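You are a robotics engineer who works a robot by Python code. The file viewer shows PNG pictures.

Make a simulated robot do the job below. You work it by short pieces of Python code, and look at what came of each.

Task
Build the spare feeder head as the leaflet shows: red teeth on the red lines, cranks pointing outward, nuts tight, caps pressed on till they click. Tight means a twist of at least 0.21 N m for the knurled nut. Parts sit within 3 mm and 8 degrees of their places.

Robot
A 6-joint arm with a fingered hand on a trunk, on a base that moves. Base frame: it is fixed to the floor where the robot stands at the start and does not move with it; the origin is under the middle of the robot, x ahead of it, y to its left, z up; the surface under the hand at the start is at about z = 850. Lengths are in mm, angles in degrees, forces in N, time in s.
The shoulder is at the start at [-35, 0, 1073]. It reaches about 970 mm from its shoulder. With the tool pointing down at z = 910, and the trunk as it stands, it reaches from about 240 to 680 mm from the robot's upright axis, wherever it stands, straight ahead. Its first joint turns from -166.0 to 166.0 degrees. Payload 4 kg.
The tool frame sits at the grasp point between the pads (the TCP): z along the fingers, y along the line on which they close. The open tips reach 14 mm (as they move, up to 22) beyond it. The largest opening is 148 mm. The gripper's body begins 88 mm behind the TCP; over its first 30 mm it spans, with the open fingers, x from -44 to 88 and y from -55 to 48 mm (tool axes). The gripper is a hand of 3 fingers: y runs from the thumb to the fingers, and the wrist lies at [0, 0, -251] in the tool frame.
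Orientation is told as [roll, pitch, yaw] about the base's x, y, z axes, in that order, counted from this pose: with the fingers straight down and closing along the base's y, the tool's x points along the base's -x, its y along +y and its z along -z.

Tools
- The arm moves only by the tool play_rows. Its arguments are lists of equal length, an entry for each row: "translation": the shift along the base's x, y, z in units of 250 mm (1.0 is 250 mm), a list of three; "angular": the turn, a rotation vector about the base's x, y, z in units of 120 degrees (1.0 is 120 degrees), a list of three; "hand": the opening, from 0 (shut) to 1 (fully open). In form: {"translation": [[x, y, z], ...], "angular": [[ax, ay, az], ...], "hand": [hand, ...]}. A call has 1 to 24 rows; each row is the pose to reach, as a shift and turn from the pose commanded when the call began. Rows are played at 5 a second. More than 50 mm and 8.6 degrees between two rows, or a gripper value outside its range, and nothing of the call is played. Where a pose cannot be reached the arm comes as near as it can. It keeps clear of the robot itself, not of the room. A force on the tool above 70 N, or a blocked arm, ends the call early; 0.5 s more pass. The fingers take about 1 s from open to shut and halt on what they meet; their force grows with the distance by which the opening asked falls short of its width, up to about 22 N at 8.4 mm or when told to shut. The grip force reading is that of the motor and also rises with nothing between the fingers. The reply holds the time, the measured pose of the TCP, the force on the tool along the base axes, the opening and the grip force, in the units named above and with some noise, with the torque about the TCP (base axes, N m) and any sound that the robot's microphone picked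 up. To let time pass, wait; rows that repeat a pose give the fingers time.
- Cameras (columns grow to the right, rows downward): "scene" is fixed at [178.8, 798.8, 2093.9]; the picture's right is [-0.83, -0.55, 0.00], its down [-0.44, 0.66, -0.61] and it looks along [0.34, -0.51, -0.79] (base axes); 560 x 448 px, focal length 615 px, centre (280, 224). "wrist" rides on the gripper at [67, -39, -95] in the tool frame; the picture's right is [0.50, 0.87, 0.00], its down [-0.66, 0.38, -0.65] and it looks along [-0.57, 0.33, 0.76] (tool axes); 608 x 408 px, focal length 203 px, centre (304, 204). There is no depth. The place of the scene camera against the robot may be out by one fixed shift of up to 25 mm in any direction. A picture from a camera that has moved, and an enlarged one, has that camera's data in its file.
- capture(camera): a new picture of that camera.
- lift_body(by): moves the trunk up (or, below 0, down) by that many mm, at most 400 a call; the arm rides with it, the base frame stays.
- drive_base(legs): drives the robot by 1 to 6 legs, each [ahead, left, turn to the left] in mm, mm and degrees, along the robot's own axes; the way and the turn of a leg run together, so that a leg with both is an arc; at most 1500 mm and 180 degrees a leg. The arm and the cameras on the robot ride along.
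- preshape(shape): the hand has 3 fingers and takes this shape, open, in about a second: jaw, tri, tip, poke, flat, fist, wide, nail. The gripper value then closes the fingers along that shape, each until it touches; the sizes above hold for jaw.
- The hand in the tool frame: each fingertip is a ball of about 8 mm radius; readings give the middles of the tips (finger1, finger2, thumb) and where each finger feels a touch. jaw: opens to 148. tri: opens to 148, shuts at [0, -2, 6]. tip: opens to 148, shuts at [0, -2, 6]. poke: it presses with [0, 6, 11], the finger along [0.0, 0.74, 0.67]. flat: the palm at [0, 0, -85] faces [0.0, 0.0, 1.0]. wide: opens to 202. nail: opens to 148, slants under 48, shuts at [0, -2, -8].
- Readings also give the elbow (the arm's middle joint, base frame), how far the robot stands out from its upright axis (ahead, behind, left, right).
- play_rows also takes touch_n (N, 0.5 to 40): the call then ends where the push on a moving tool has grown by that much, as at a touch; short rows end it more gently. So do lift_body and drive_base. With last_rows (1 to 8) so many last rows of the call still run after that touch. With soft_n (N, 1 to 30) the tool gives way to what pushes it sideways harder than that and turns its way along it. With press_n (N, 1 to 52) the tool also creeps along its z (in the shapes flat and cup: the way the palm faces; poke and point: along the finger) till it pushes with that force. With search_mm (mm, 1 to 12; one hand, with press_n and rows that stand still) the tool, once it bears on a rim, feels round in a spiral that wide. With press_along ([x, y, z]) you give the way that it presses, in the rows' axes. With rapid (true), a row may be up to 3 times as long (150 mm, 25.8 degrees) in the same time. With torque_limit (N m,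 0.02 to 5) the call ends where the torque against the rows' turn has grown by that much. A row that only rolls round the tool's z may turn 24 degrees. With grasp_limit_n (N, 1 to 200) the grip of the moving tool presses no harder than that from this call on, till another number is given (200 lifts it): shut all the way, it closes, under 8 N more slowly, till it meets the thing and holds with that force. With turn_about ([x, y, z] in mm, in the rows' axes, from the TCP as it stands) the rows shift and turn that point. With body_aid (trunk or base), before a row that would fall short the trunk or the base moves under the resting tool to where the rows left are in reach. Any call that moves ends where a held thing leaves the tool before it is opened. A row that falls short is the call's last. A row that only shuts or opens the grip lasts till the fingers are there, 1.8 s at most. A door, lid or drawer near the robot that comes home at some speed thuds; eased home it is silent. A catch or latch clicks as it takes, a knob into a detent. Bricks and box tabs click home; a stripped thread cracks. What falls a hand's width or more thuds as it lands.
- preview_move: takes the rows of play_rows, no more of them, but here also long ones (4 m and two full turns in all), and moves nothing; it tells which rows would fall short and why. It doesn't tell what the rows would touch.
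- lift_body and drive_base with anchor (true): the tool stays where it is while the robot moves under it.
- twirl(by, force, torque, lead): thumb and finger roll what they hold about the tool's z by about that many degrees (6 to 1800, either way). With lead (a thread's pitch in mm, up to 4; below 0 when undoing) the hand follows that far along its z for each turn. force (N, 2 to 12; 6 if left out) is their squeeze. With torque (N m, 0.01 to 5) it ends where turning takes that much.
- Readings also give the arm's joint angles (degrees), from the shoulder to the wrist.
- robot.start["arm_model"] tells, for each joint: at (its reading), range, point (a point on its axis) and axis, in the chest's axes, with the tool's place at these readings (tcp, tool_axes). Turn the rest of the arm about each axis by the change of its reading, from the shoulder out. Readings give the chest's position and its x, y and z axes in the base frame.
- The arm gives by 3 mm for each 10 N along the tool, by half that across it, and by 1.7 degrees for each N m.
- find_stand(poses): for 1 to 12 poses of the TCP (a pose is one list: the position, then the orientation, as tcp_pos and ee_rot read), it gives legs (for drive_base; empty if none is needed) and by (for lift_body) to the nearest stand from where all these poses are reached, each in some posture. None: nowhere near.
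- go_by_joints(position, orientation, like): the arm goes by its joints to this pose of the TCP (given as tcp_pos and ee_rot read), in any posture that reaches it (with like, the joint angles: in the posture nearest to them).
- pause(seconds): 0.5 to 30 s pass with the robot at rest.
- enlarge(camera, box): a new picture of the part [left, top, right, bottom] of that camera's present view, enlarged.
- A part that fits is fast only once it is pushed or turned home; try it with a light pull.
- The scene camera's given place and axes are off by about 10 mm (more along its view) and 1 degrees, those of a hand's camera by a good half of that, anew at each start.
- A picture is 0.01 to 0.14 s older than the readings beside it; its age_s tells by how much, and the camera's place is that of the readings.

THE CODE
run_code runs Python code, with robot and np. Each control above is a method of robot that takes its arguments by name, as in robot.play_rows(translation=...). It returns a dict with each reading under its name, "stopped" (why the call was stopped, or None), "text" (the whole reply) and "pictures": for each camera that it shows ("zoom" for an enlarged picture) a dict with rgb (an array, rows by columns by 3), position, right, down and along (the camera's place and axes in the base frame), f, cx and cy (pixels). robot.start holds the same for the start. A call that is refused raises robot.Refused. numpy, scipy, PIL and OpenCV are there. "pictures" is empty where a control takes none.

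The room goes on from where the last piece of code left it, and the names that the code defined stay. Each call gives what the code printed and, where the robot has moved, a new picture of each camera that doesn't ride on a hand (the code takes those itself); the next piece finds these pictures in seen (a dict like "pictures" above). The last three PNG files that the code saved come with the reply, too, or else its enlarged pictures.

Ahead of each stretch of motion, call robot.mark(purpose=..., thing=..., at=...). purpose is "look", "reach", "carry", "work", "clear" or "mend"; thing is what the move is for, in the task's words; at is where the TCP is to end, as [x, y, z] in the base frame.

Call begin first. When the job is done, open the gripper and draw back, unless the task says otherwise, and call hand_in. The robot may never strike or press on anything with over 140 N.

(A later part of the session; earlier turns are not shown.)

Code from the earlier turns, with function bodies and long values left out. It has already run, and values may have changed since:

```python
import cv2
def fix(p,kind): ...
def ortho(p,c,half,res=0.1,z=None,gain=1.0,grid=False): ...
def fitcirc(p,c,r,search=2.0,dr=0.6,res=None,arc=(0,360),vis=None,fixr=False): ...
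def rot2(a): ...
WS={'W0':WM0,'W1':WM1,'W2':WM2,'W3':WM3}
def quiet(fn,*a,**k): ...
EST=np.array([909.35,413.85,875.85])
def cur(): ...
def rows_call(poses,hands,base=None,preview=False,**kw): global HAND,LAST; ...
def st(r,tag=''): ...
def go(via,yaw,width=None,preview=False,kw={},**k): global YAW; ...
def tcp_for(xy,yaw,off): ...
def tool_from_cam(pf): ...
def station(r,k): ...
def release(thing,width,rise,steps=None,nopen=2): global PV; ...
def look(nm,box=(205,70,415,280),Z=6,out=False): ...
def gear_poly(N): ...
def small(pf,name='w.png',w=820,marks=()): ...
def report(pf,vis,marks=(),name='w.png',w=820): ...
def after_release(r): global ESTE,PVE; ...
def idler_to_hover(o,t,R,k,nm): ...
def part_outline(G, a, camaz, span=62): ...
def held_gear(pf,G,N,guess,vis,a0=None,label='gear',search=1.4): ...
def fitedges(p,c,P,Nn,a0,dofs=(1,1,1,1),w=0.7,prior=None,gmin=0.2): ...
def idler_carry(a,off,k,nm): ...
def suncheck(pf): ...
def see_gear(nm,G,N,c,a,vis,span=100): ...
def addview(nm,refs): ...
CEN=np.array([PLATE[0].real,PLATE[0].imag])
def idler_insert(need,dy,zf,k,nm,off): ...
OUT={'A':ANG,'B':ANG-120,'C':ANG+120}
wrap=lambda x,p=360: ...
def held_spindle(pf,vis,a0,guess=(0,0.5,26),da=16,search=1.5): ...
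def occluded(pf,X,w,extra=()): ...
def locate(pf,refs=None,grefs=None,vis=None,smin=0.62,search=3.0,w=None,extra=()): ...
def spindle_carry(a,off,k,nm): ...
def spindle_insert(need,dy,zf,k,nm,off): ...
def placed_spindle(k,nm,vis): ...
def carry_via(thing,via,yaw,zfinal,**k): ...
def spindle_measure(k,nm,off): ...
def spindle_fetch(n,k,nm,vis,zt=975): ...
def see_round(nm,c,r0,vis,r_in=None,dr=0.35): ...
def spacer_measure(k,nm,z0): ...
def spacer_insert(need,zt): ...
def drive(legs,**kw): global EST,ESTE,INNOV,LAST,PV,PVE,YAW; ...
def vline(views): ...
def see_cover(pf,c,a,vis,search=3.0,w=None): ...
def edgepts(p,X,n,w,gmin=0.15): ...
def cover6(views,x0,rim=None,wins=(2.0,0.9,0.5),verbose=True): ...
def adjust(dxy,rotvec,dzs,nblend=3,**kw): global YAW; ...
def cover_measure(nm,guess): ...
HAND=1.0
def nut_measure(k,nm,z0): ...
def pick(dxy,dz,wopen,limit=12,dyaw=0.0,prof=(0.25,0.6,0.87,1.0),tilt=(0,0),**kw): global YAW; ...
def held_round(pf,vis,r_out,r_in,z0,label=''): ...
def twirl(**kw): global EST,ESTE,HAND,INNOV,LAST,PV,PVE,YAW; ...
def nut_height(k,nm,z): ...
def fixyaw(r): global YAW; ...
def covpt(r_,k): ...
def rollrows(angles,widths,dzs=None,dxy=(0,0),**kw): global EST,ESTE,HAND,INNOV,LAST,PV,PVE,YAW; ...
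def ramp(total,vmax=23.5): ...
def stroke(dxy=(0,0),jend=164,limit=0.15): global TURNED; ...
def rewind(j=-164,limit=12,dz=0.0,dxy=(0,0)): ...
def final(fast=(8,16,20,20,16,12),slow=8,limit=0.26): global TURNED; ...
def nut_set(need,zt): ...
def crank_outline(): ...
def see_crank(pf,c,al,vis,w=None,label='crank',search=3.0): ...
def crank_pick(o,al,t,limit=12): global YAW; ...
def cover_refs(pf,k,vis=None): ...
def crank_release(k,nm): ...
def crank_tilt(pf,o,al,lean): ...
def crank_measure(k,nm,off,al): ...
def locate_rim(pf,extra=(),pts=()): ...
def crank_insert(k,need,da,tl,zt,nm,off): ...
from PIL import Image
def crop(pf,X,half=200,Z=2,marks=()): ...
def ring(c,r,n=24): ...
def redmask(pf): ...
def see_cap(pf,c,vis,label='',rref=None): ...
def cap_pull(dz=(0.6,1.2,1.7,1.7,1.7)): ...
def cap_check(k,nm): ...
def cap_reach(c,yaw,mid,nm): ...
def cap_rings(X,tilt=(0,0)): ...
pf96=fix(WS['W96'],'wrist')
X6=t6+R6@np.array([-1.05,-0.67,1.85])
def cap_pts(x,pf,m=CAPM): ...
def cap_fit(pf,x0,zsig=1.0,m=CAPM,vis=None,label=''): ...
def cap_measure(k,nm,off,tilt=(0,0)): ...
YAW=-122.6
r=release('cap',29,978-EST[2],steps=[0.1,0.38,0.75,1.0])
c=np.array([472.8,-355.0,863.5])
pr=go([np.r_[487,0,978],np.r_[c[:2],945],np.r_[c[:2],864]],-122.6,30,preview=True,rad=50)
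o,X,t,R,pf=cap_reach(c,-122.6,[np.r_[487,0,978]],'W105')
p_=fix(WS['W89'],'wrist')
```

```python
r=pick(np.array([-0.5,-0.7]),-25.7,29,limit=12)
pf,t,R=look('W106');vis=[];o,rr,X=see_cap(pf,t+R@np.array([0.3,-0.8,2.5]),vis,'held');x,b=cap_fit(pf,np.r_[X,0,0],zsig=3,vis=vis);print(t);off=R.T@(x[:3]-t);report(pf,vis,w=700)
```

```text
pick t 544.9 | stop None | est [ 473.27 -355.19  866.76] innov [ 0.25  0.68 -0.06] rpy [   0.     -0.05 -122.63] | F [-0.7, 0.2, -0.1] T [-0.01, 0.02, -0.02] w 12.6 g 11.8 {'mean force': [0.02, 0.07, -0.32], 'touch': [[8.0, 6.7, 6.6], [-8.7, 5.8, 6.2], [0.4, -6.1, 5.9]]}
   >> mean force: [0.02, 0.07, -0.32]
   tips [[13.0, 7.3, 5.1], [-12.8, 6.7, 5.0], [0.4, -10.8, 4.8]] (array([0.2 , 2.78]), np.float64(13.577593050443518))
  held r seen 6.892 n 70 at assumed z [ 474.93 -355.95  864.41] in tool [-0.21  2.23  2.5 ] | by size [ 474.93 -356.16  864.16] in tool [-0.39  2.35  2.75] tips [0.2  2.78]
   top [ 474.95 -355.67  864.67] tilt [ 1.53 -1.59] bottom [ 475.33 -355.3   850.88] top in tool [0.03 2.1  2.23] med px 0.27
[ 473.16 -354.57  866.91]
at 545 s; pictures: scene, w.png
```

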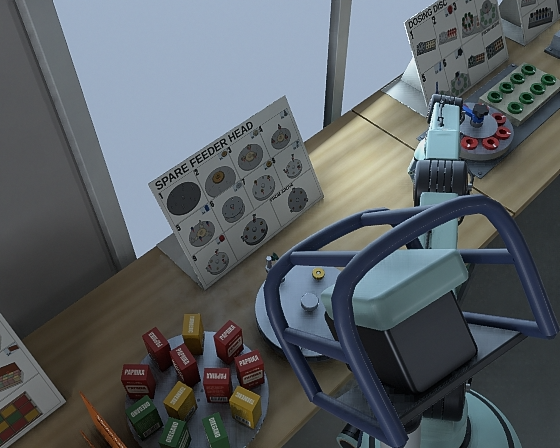

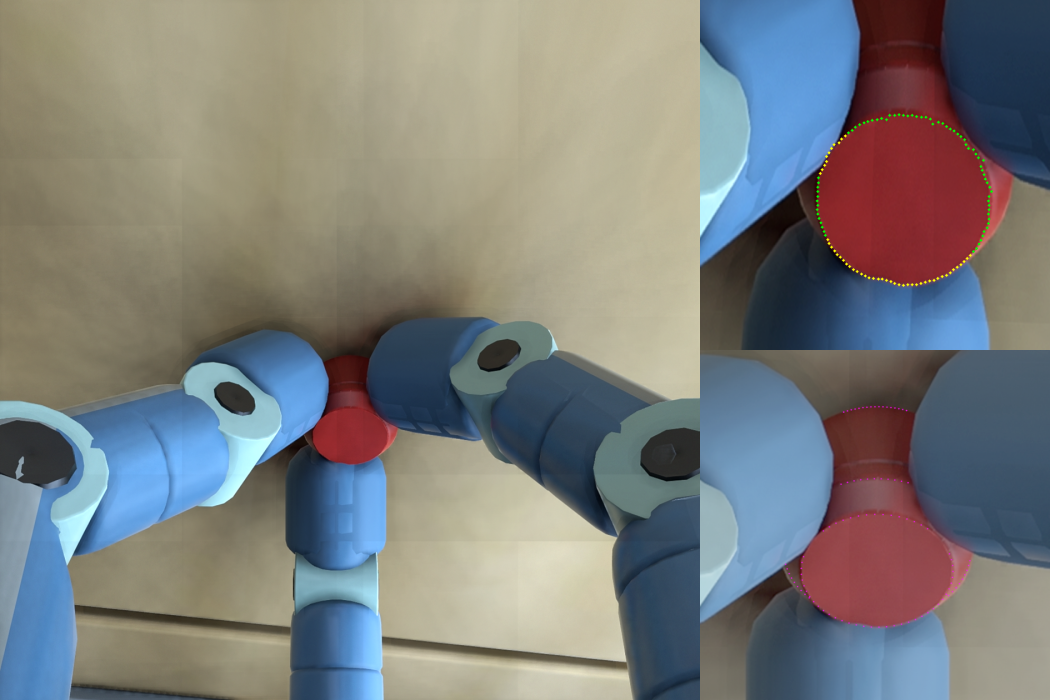

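```python
off=np.array([-0.15,2.2,2.5]);yaw=-122.6;xy=tcp_for(station(96,'B'),yaw,off)
r=carry_via('cap',[np.r_[EST[:2],935],[478,-60,978],np.r_[xy+[6,-8],978],np.r_[xy,966],np.r_[xy,954]],yaw,941.5,rad=45)
pf,x,b,t,R=cap_measure('B','W107',off)
```

```text
16 rows; every row is in reach
go 16 rows t 548.6 | stop None | est [455.25 101.46 954.11] innov [-0.85  0.05  0.12] rpy [  -0.03   -0.1  -122.6 ] | F [1.4, 0.0, 0.4] T [-0.02, 0.02, 0.02] w 12.5 g 12.7 {'touch': [[7.6, 6.2, 5.4], [-7.8, 5.9, 6.7], [-0.1, -4.6, 7.0]]}
locate [ 0.18 -1.5   0.   -0.  ] {'nuta': [0.43, -0.6], 'stA': [-0.08, 0.09]} {}
   rim fit [ 0.19  0.28 -0.04] n 74 med 0.037 sectors [5, 6, 7, 9, 10]
tcp [455.76 100.22 953.67]
  held top [458.12  98.92 951.8 ] tilt [ 2.35 -0.31] bottom [458.19  99.49 938.01] top in tool [0.18 2.69 1.86] med px 0.38
need [-0.38  0.61] bottom z 938.0109142367896
at 549 s; pictures: scene, w.png
```

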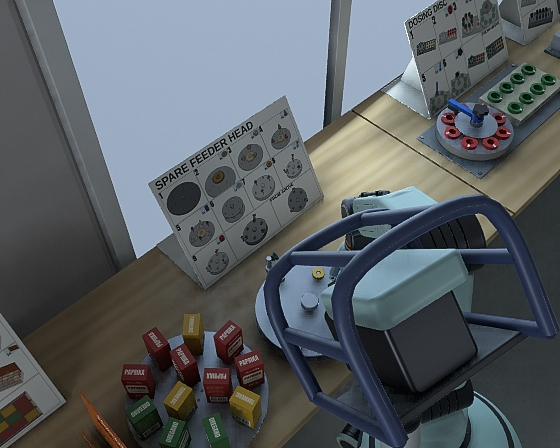

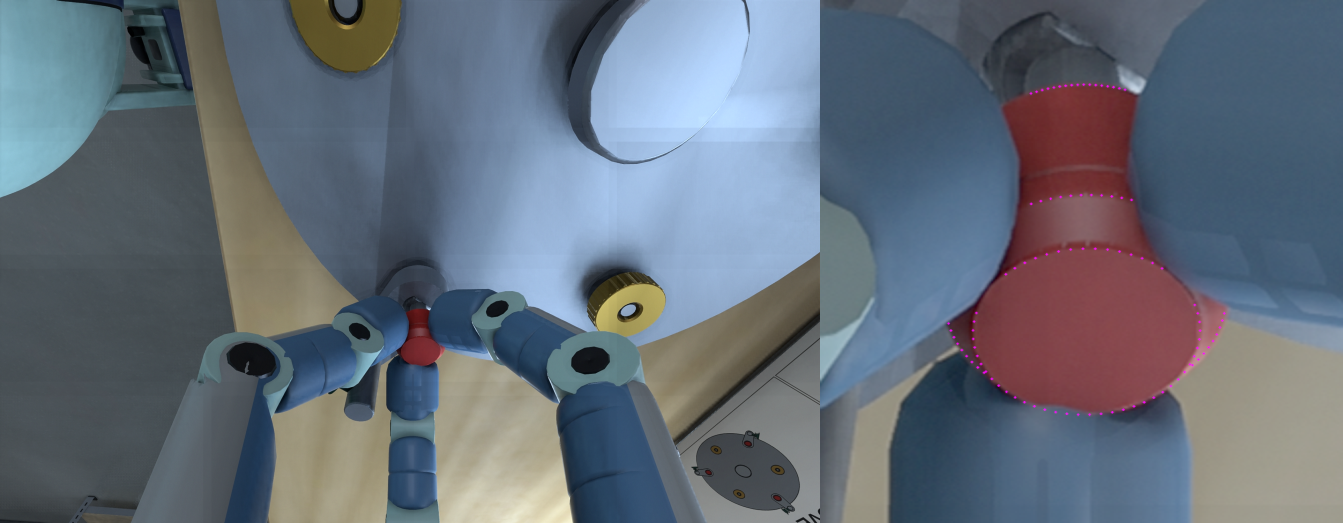

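```python
z0=EST[2]
r=adjust(np.array([-0.4,1.5]),[-2.0,0,0],[1.0,1.3,1.3,1.1,1,1,1,1,1,1,1,1,1,1],nblend=2,touch_n=5);print('down',z0-EST[2])
pf,x,b,t,R=cap_measure('B','W108',np.array([0.1,2.6,2.0]))
```

```text
adjust t 552.2 | stop stopped in row 14: the force on the tool changed by as much as was asked; the commanded pose now lies on the row's line, as far along as the tool got | est [454.61 102.95 942.09] innov [-0.28 -0.01  2.68] rpy [   1.26   -1.65 -122.35] | F [-0.4, 0.2, 1.7] T [0.0, 0.05, -0.04] w 12.6 g 11.7 {'touch': [[8.2, 7.1, 4.8], [-9.2, 5.9, 5.7], [-1.4, -4.7, 5.1]], 'heard': 'snap'}
   >> heard: snap
down 12.023899659950189
locate [ 0.35 -1.21 -0.01 -0.  ] {'nuta': [0.48, -0.61], 'stA': [-0.08, 0.09]} {}
   rim fit [ 0.59 -0.34 -0.61] n 67 med 0.036 sectors [5, 6, 7, 10]
tcp [455.55 101.8  941.35]
  held top [457.93 100.47 939.98] tilt [ 0.52 -0.27] bottom [458.   100.6  926.18] top in tool [0.18 2.69 1.43] med px 0.39
need [-0.19 -0.5 ] bottom z 926.1810910441251
at 552 s; pictures: scene, w.png
```

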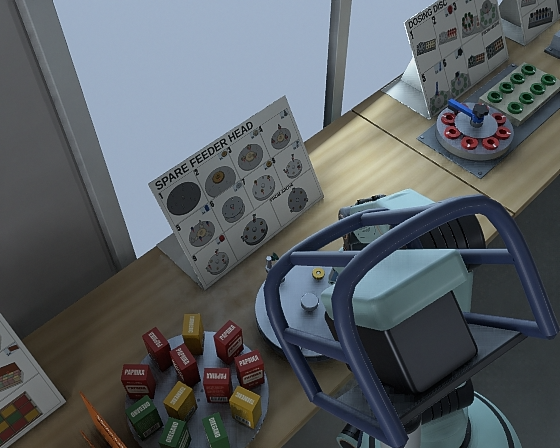

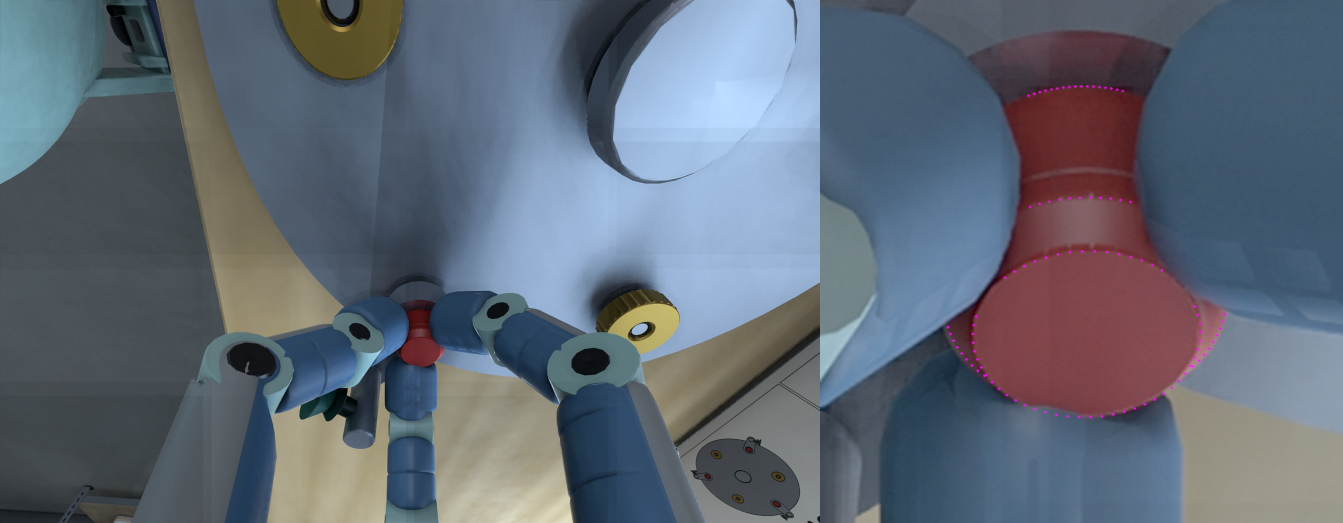

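```python
pfa=pf
r=cap_pull((1.2,2.4,3.2,3.2,3.2))
pf,x,b,t,R=cap_measure('B','W109',np.array([0.1,2.6,2.5]))
S=station(96,'B')
Image.fromarray(np.hstack([np.clip(255*(crop(p_,np.r_[S,930],half=200,Z=2,marks=[ring(np.r_[S,925],8.7,24),ring(np.r_[S,925],12.3,24),ring(np.r_[S,939.3],6.9,24)])/255.)**0.6,0,255).astype(np.uint8) for p_ in (pfa,pf)])).save('w.png')
```

```text
pull t 553.2 | stop None | est [454.35 103.48 944.71] innov [-0.53  1.05 -1.13] rpy [   1.32   -1.65 -122.29] | F [-0.4, 0.3, -1.7] T [-0.05, 0.0, 0.01] w 12.7 g 12.1 {'mean force': [0.1, 0.0, -1.45], 'touch': [[7.6, 5.7, 5.5], [-9.7, 5.9, 5.8], [0.2, -5.1, 5.6]]}
   >> mean force: [0.1, 0.0, -1.45]
locate [ 1.   -2.26  0.09 -0.  ] {'nuta': [0.47, -0.61], 'stA': [-0.08, 0.09]} {}
   rim fit [ 0.37 -0.09 -0.48] n 68 med 0.041 sectors [5, 6, 7, 9, 10]
tcp [454.95 101.97 943.58]
  held top [457.34 100.75 941.84] tilt [ 0.4 -0.4] bottom [457.44 100.85 928.04] top in tool [0.3  2.63 1.8 ] med px 0.3
need [ 0.37 -0.75] bottom z 928.0402286259186
at 553 s; pictures: scene, w.png
```

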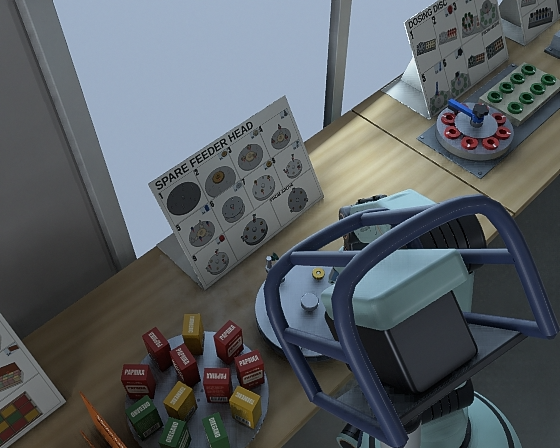

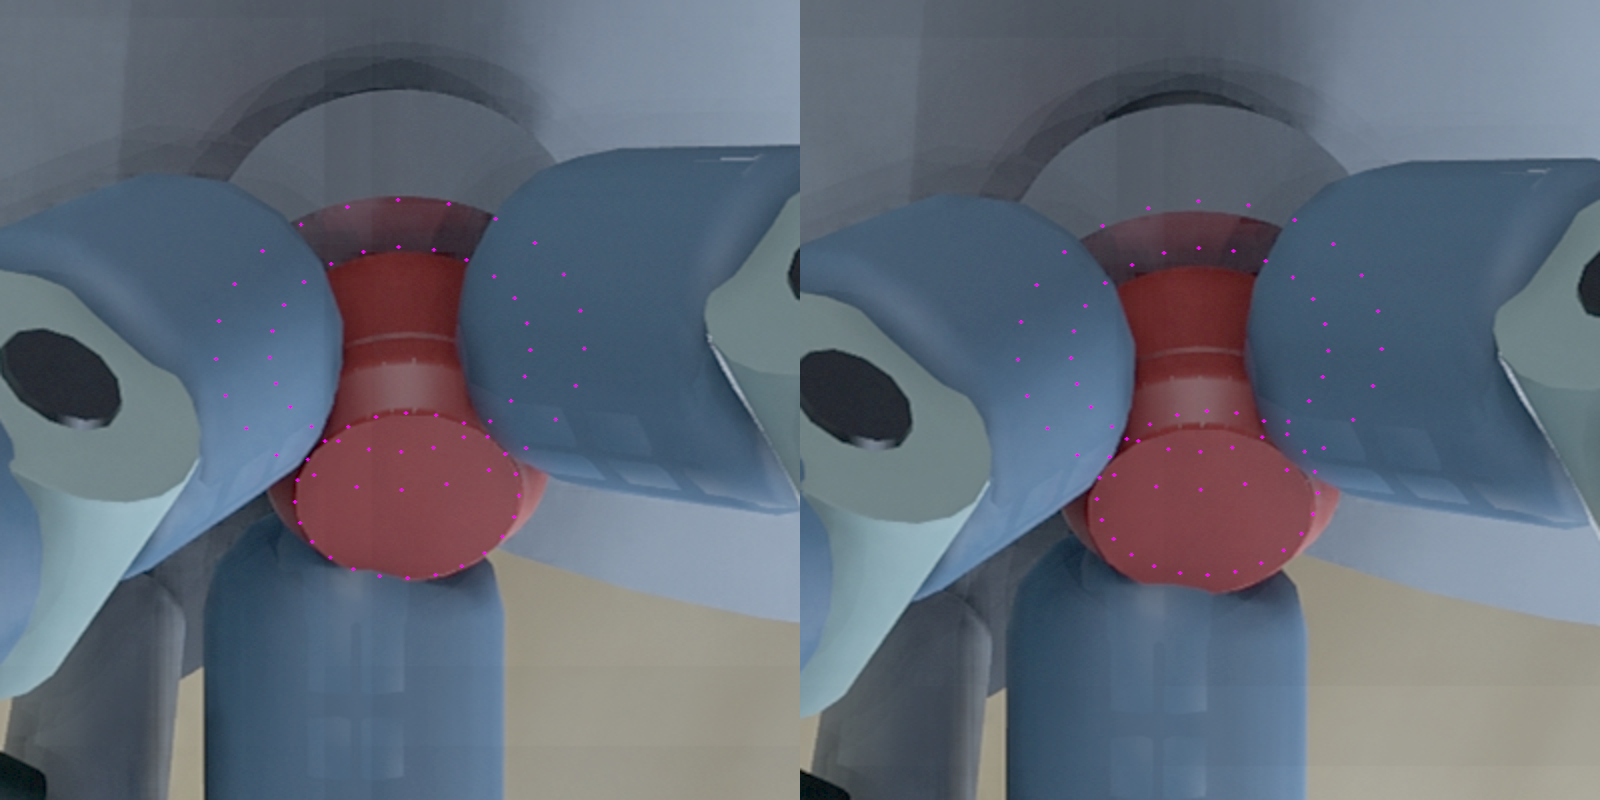

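```python
t,R=cur();robot.mark(purpose='work',thing='cap',at=(t+[0.4,-0.3,-3.4]).tolist())
r=rows_call([(t+[0.4,-0.3,z],R) for z in (-1.3,-2.7,-3.5)],[HAND]*3,(t,R));st(r,'seat')
pr=go([np.r_[EST[:2],979]],YAW,preview=True);assert 'every row' in pr['text']
r=release('cap',29,979-EST[2],steps=[0.1,0.38,0.75,1.0]);after_release(r)
pf=cap_check('B','W110')
for tg in ([560,190,1060],[580,200,1060],[570,150,1050],[540,150,1040]):
    pr=go([np.r_[EST[:2]+[15,10],995],np.array(tg,float)],-122.6,120,preview=True);print(tg,pr['text'][:200])
```

```text
seat t 554.1 | stop None | est [455.13 103.15 941.38] innov [ 1.11 -0.1   0.48] rpy [   1.34   -1.67 -122.26] | F [-1.9, 0.3, 3.2] T [0.01, -0.01, 0.01] w 13.0 g 12.0 {'touch': [[7.8, 5.9, 4.9], [-8.1, 5.7, 5.9], [0.6, -6.3, 6.2]]}
4 rows; every row is in reach
release t 556.3 | stop None | est [455.03 102.81 979.17] innov [-0.14 -0.44  0.22] rpy [   1.37   -1.63 -122.23] | F [0.1, -0.6, -0.2] T [0.01, 0.01, 0.03] w 31.8 g 0.1 
locate [-0.58 -0.44 -0.08 -0.  ] {'nuta': [0.37, -0.5], 'stA': [-0.08, 0.08]} {}
   rim fit [ 0.61 -0.17 -0.75] n 86 med 0.038 sectors [5, 6, 7, 9, 10, 11]
  placed r seen 6.895 n 93 at assumed z [458.08  99.94 939.  ] in tool [ 0.81  2.29 39.35] | by size [458.09  99.75 938.71] in tool [ 0.67  2.38 39.65] tips [-0.33 -0.22]
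   on the axis: [458.08 100.11 939.25] station [457.81 100.1 ]
8 rows; every row is in reach
[560, 190, 1060] every row is in reach
fingertips at the last pose, as now bent (base frame): [[580.0, 200.0, 1053.0], [560.0, 167.0, 1054.0], [541.0, 202.0, 1055.0]]
8 rows; every row is in reach
[580, 200, 1060] every row is in reach
fingertips at the last pose, as now bent (base frame): [[600.0, 210.0, 1053.0], [580.0, 177.0, 1054.0], [561.0, 212.0, 1055.0]]
7 rows; every row is in reach
[570, 150, 1050] every row is in reach
fingertips at the last pose, as now bent (base frame): [[590.0, 160.0, 1043.0], [570.0, 127.0, 1044.0], [551.0, 162.0, 1045.0]]
7 rows; every row is in reach
[540, 150, 1040] every row is in reach
fingertips at the last pose, as now bent (base frame): [[560.0, 160.0, 1033.0], [540.0, 127.0, 1034.0], [521.0, 162.0, 1035.0]]
at 556 s; pictures: scene, w.png
```

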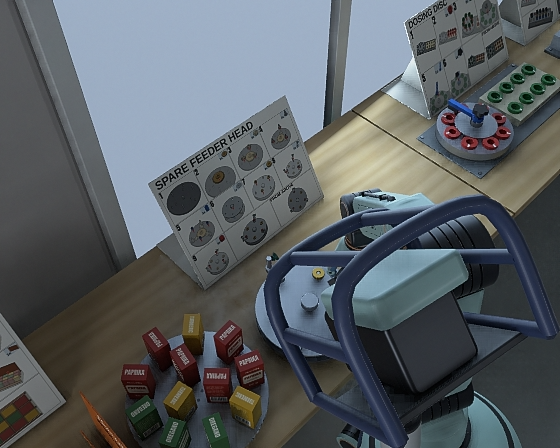

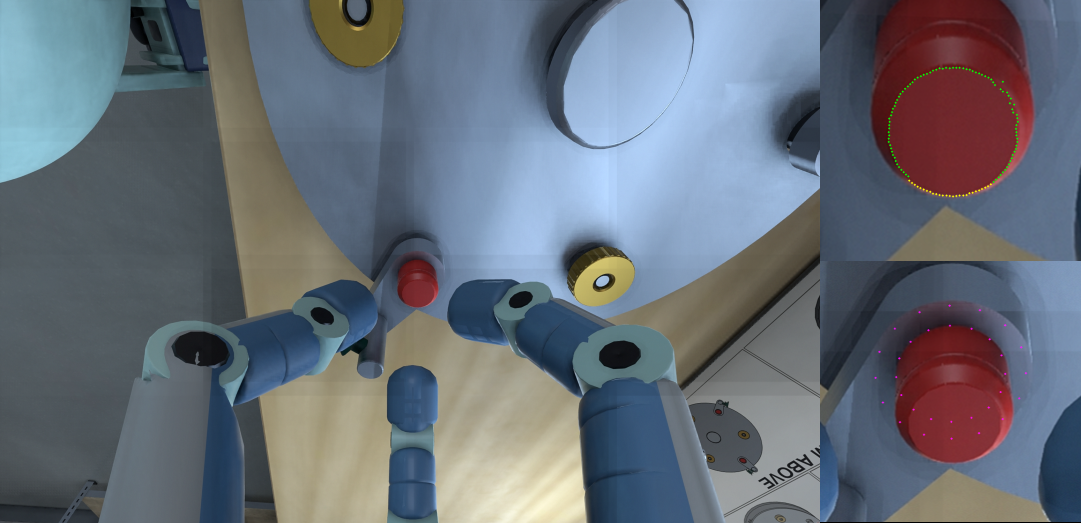

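```python
tg=np.array([545.,150,1075]);via=[np.r_[EST[:2]+[10,6],1005],tg]
pr=go(via,-122.6,140,preview=True,hspan=(0.2,1.0));assert 'every row is in reach' in pr['text'],pr['text']
robot.mark(purpose='clear',thing='feeder head',at=tg.tolist())
r=go(via,-122.6,140,hspan=(0.2,1.0))
pf,t,R=look('W111',box=(140,0,470,260),Z=5);pf=locate(pf);t,R=tool_from_cam(pf)
Image.fromarray(np.clip(255*(small(pf,w=1100)/255.)**0.8,0,255).astype(np.uint8)).save('a.png')
v=ortho(pf,np.r_[CEN,925],160,0.32);v=np.clip(255*(v/255.)**0.8,0,255).astype(np.uint8).copy()
for k in 'ABC':
    u=np.array([np.cos(np.radians(OUT[k])),np.sin(np.radians(OUT[k]))])
    for s_ in np.arange(40,156,6): cv2.circle(v,(int((160+u[0]*s_)/0.32),int((160-u[1]*s_)/0.32)),1,(255,0,255),-1)
Image.fromarray(v).save('b.png')
```

```text
7 rows; every row is in reach
go 7 rows t 558.1 | stop None | est [ 544.81  150.9  1074.3 ] innov [-0.28  1.36 -1.05] rpy [  -0.2    -0.1  -122.57] | F [-0.2, 0.8, 0.3] T [-0.03, 0.01, 0.04] w 125.5 g 0.2 
locate [-0.38 -1.34 -0.6   0.03] {'knob': [-0.22, -0.16], 'nutb': [0.02, 0.04], 'nuta': [0.26, -0.1], 'stA': [-0.03, 0.03], 'stB': [0.02, 0.03], 'stC': [0.0, 0.01]} {}
at 558 s; pictures: scene, a.png, b.png
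```

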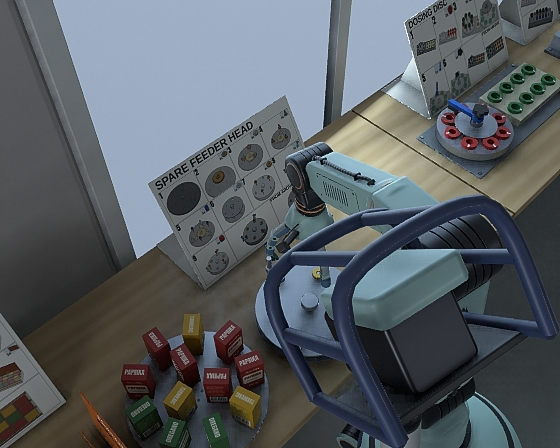

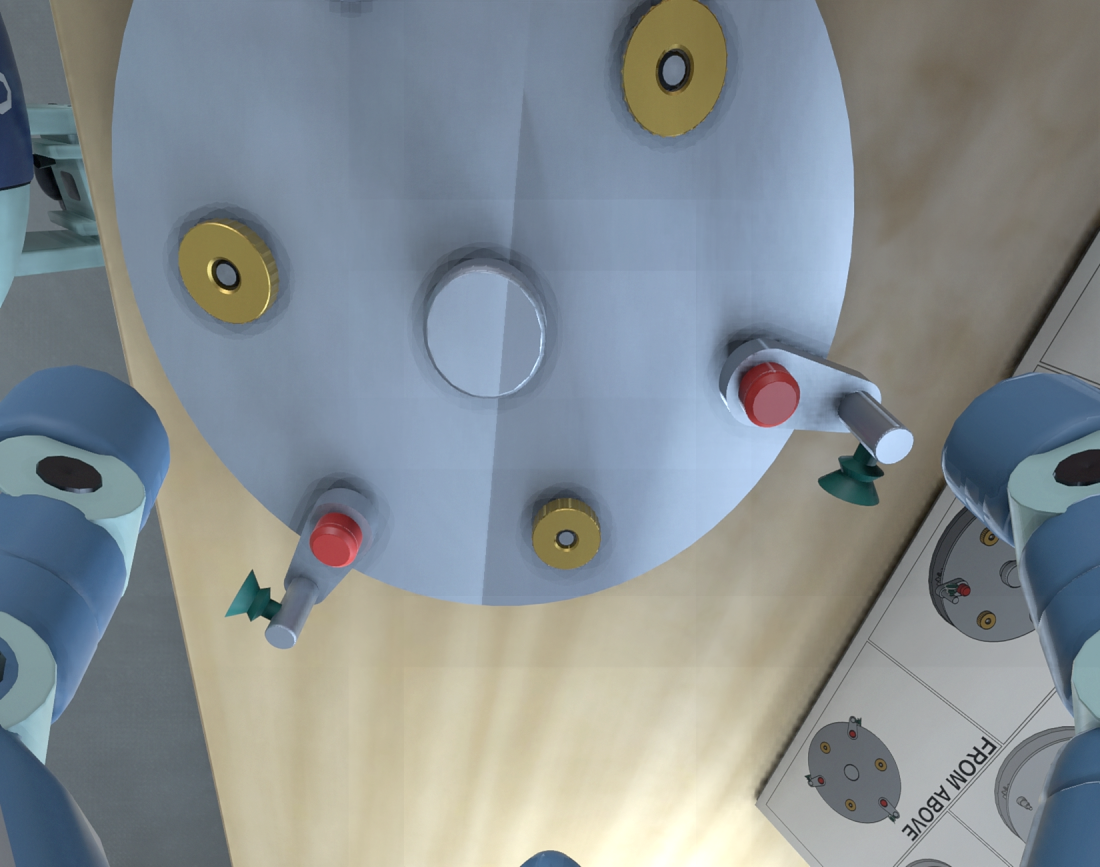

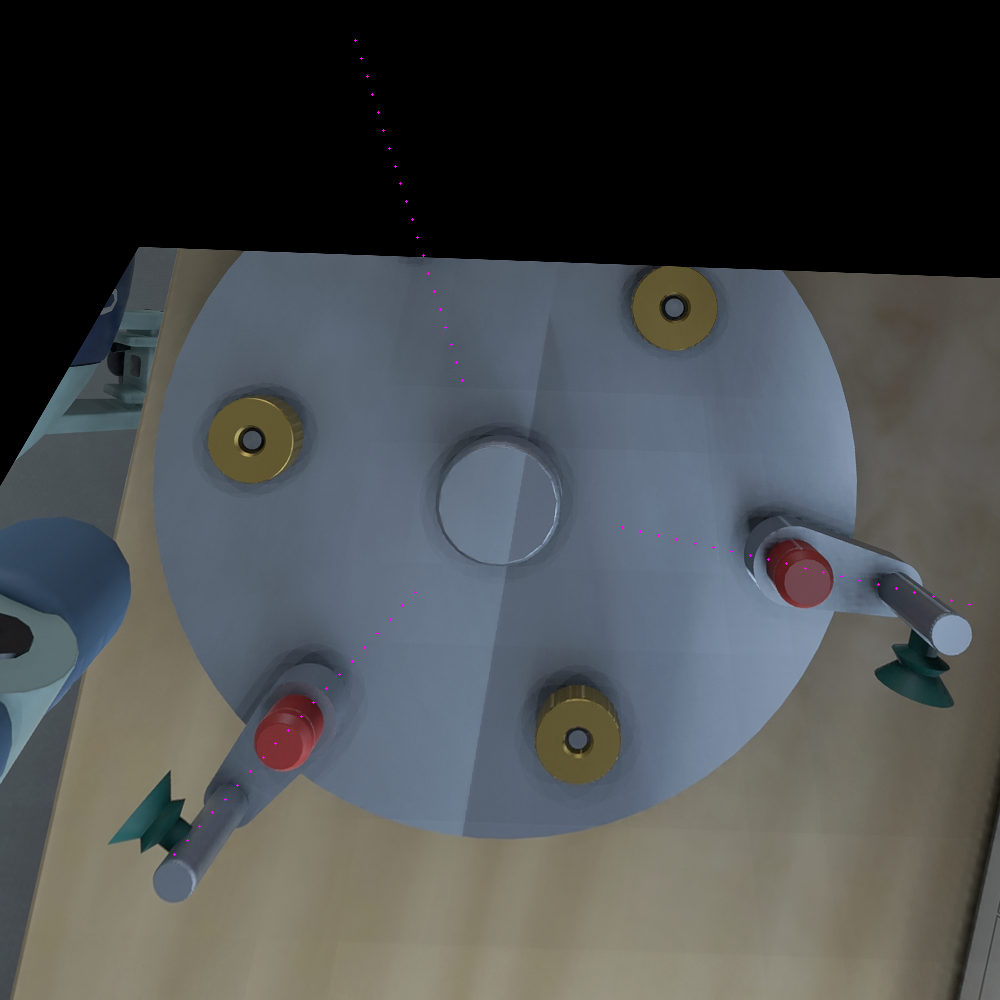

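```python
vis=[]
p104=fix(WS['W104'],'wrist');p104,_=quiet(locate,p104)
for k,p_ in (('A',pf),('B',pf),('C',p104)):
    S=station(96,k);P=np.r_[S+rot2(OUT[k])@[34,0],959]
    o_,r_,s_=fitcirc(p_,P,5.6,search=5,dr=0.5,vis=vis)
    p0=p_['position'];d_=o_-p0;ks=np.linspace(0.95,1.05,401);dist=np.linalg.norm(p0[:2]+ks[:,None]*d_[:2]-S,axis=1)
    v_=o_[:2]-S;print(k,o_,round(r_,2),round(s_,2),'radius',round(np.linalg.norm(v_),2),'off outward',round(wrap(np.degrees(np.arctan2(v_[1],v_[0]))-OUT[k]),2))
    cpo,_,s2=fitcirc(p_,np.r_[S,939.5],6.9,search=2,fixr=True,vis=vis);print('   cap off station',cpo[:2]-S,round(s2,2))
Image.fromarray(np.hstack(vis)).save('a.png')
z=robot.enlarge(camera='scene',box=[100,60,560,428])['pictures']['zoom'];Image.fromarray(z['rgb']).resize((1120,896),Image.LANCZOS).save('b.png')
Image.fromarray(robot.start['pictures']['scene']['rgb'][60:428,100:560]).resize((1120,896),Image.LANCZOS).save('c.png')
```

```text
A [650.24 141.9  959.  ] 5.53 1.12 radius 34.72 off outward -0.73
   cap off station [ 0.12 -0.26] 0.79
B [436.46  74.33 959.  ] 5.93 0.94 radius 33.46 off outward 2.93
   cap off station [0.08 0.07] 0.84
C [484.16 296.78 959.  ] 5.89 0.89 radius 35.77 off outward -1.45
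   cap off station [-0.03  0.13] 1.05
at 558 s; pictures: a.png, b.png, c.png
```

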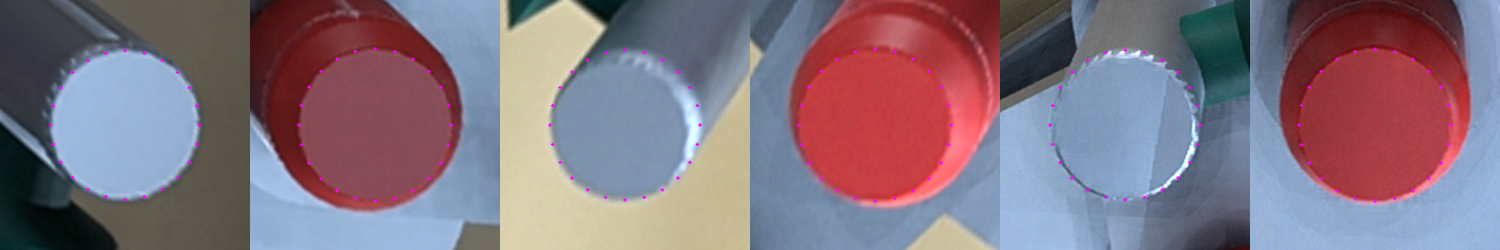

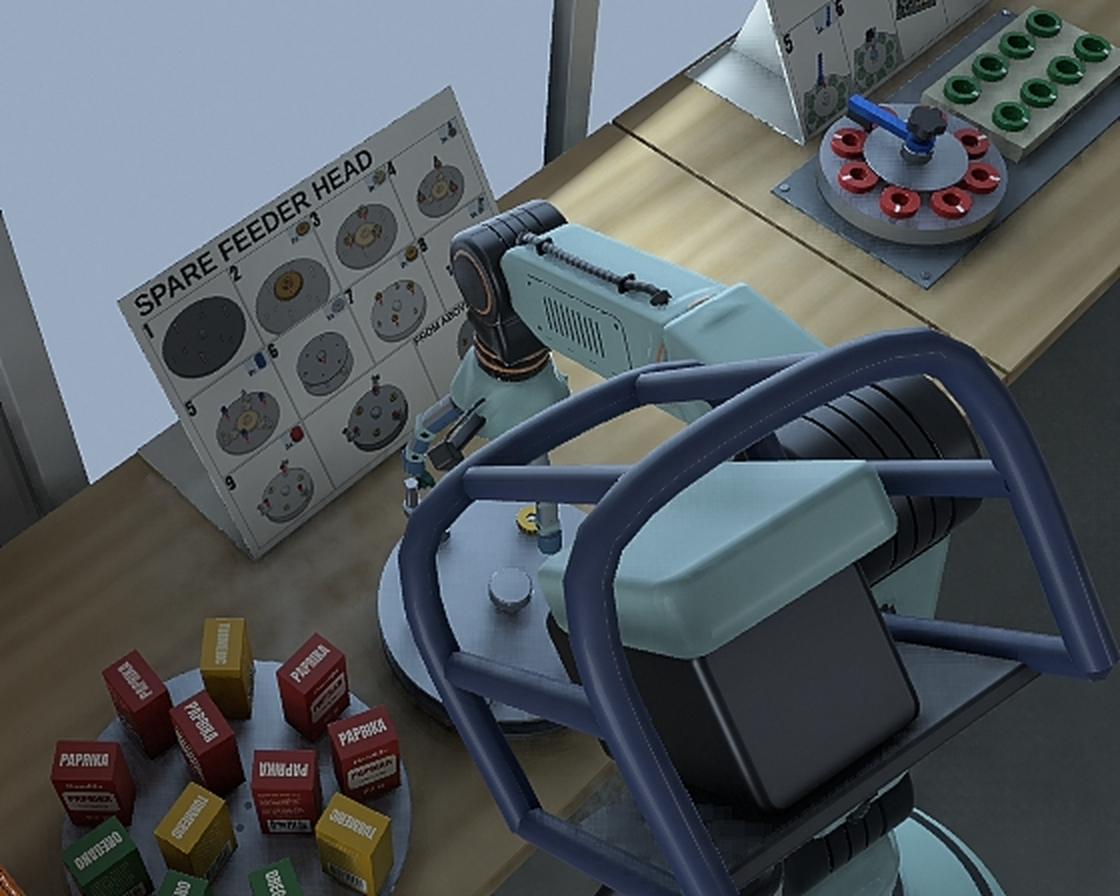

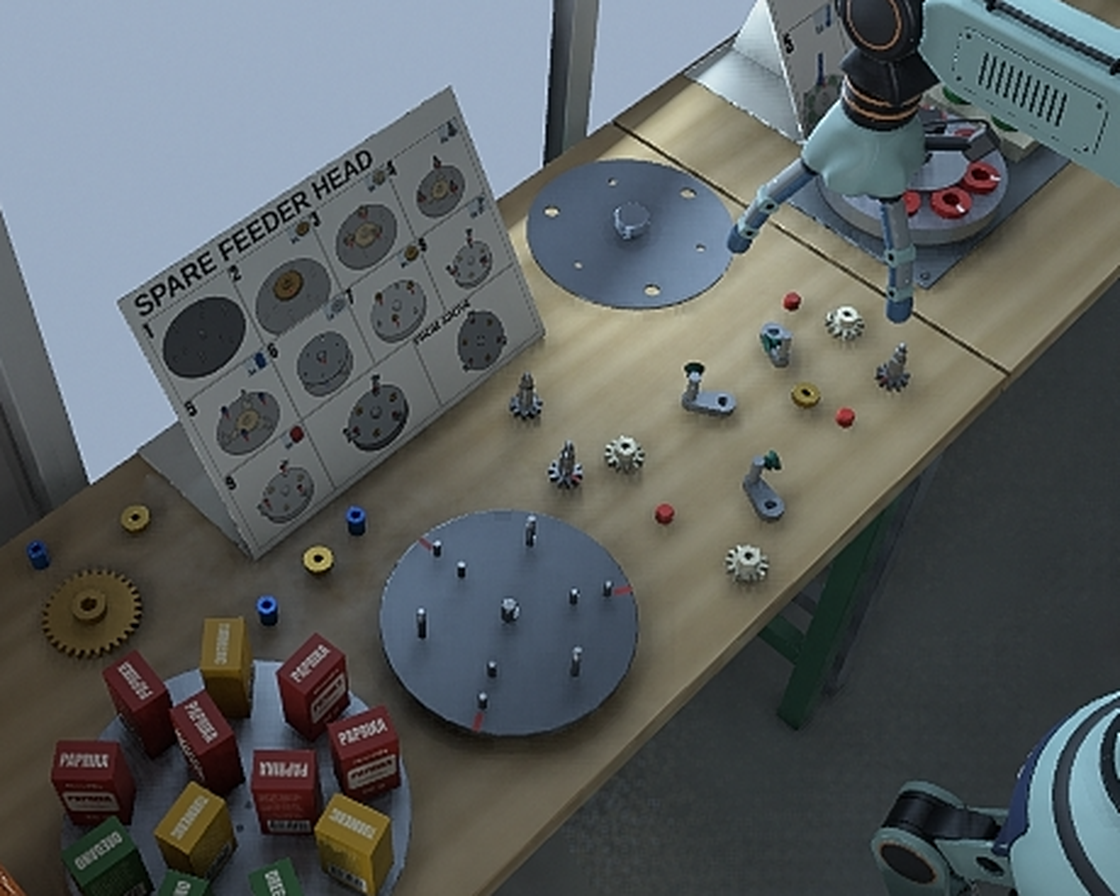

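Request:
hand_in()

```text
Handed in.
```

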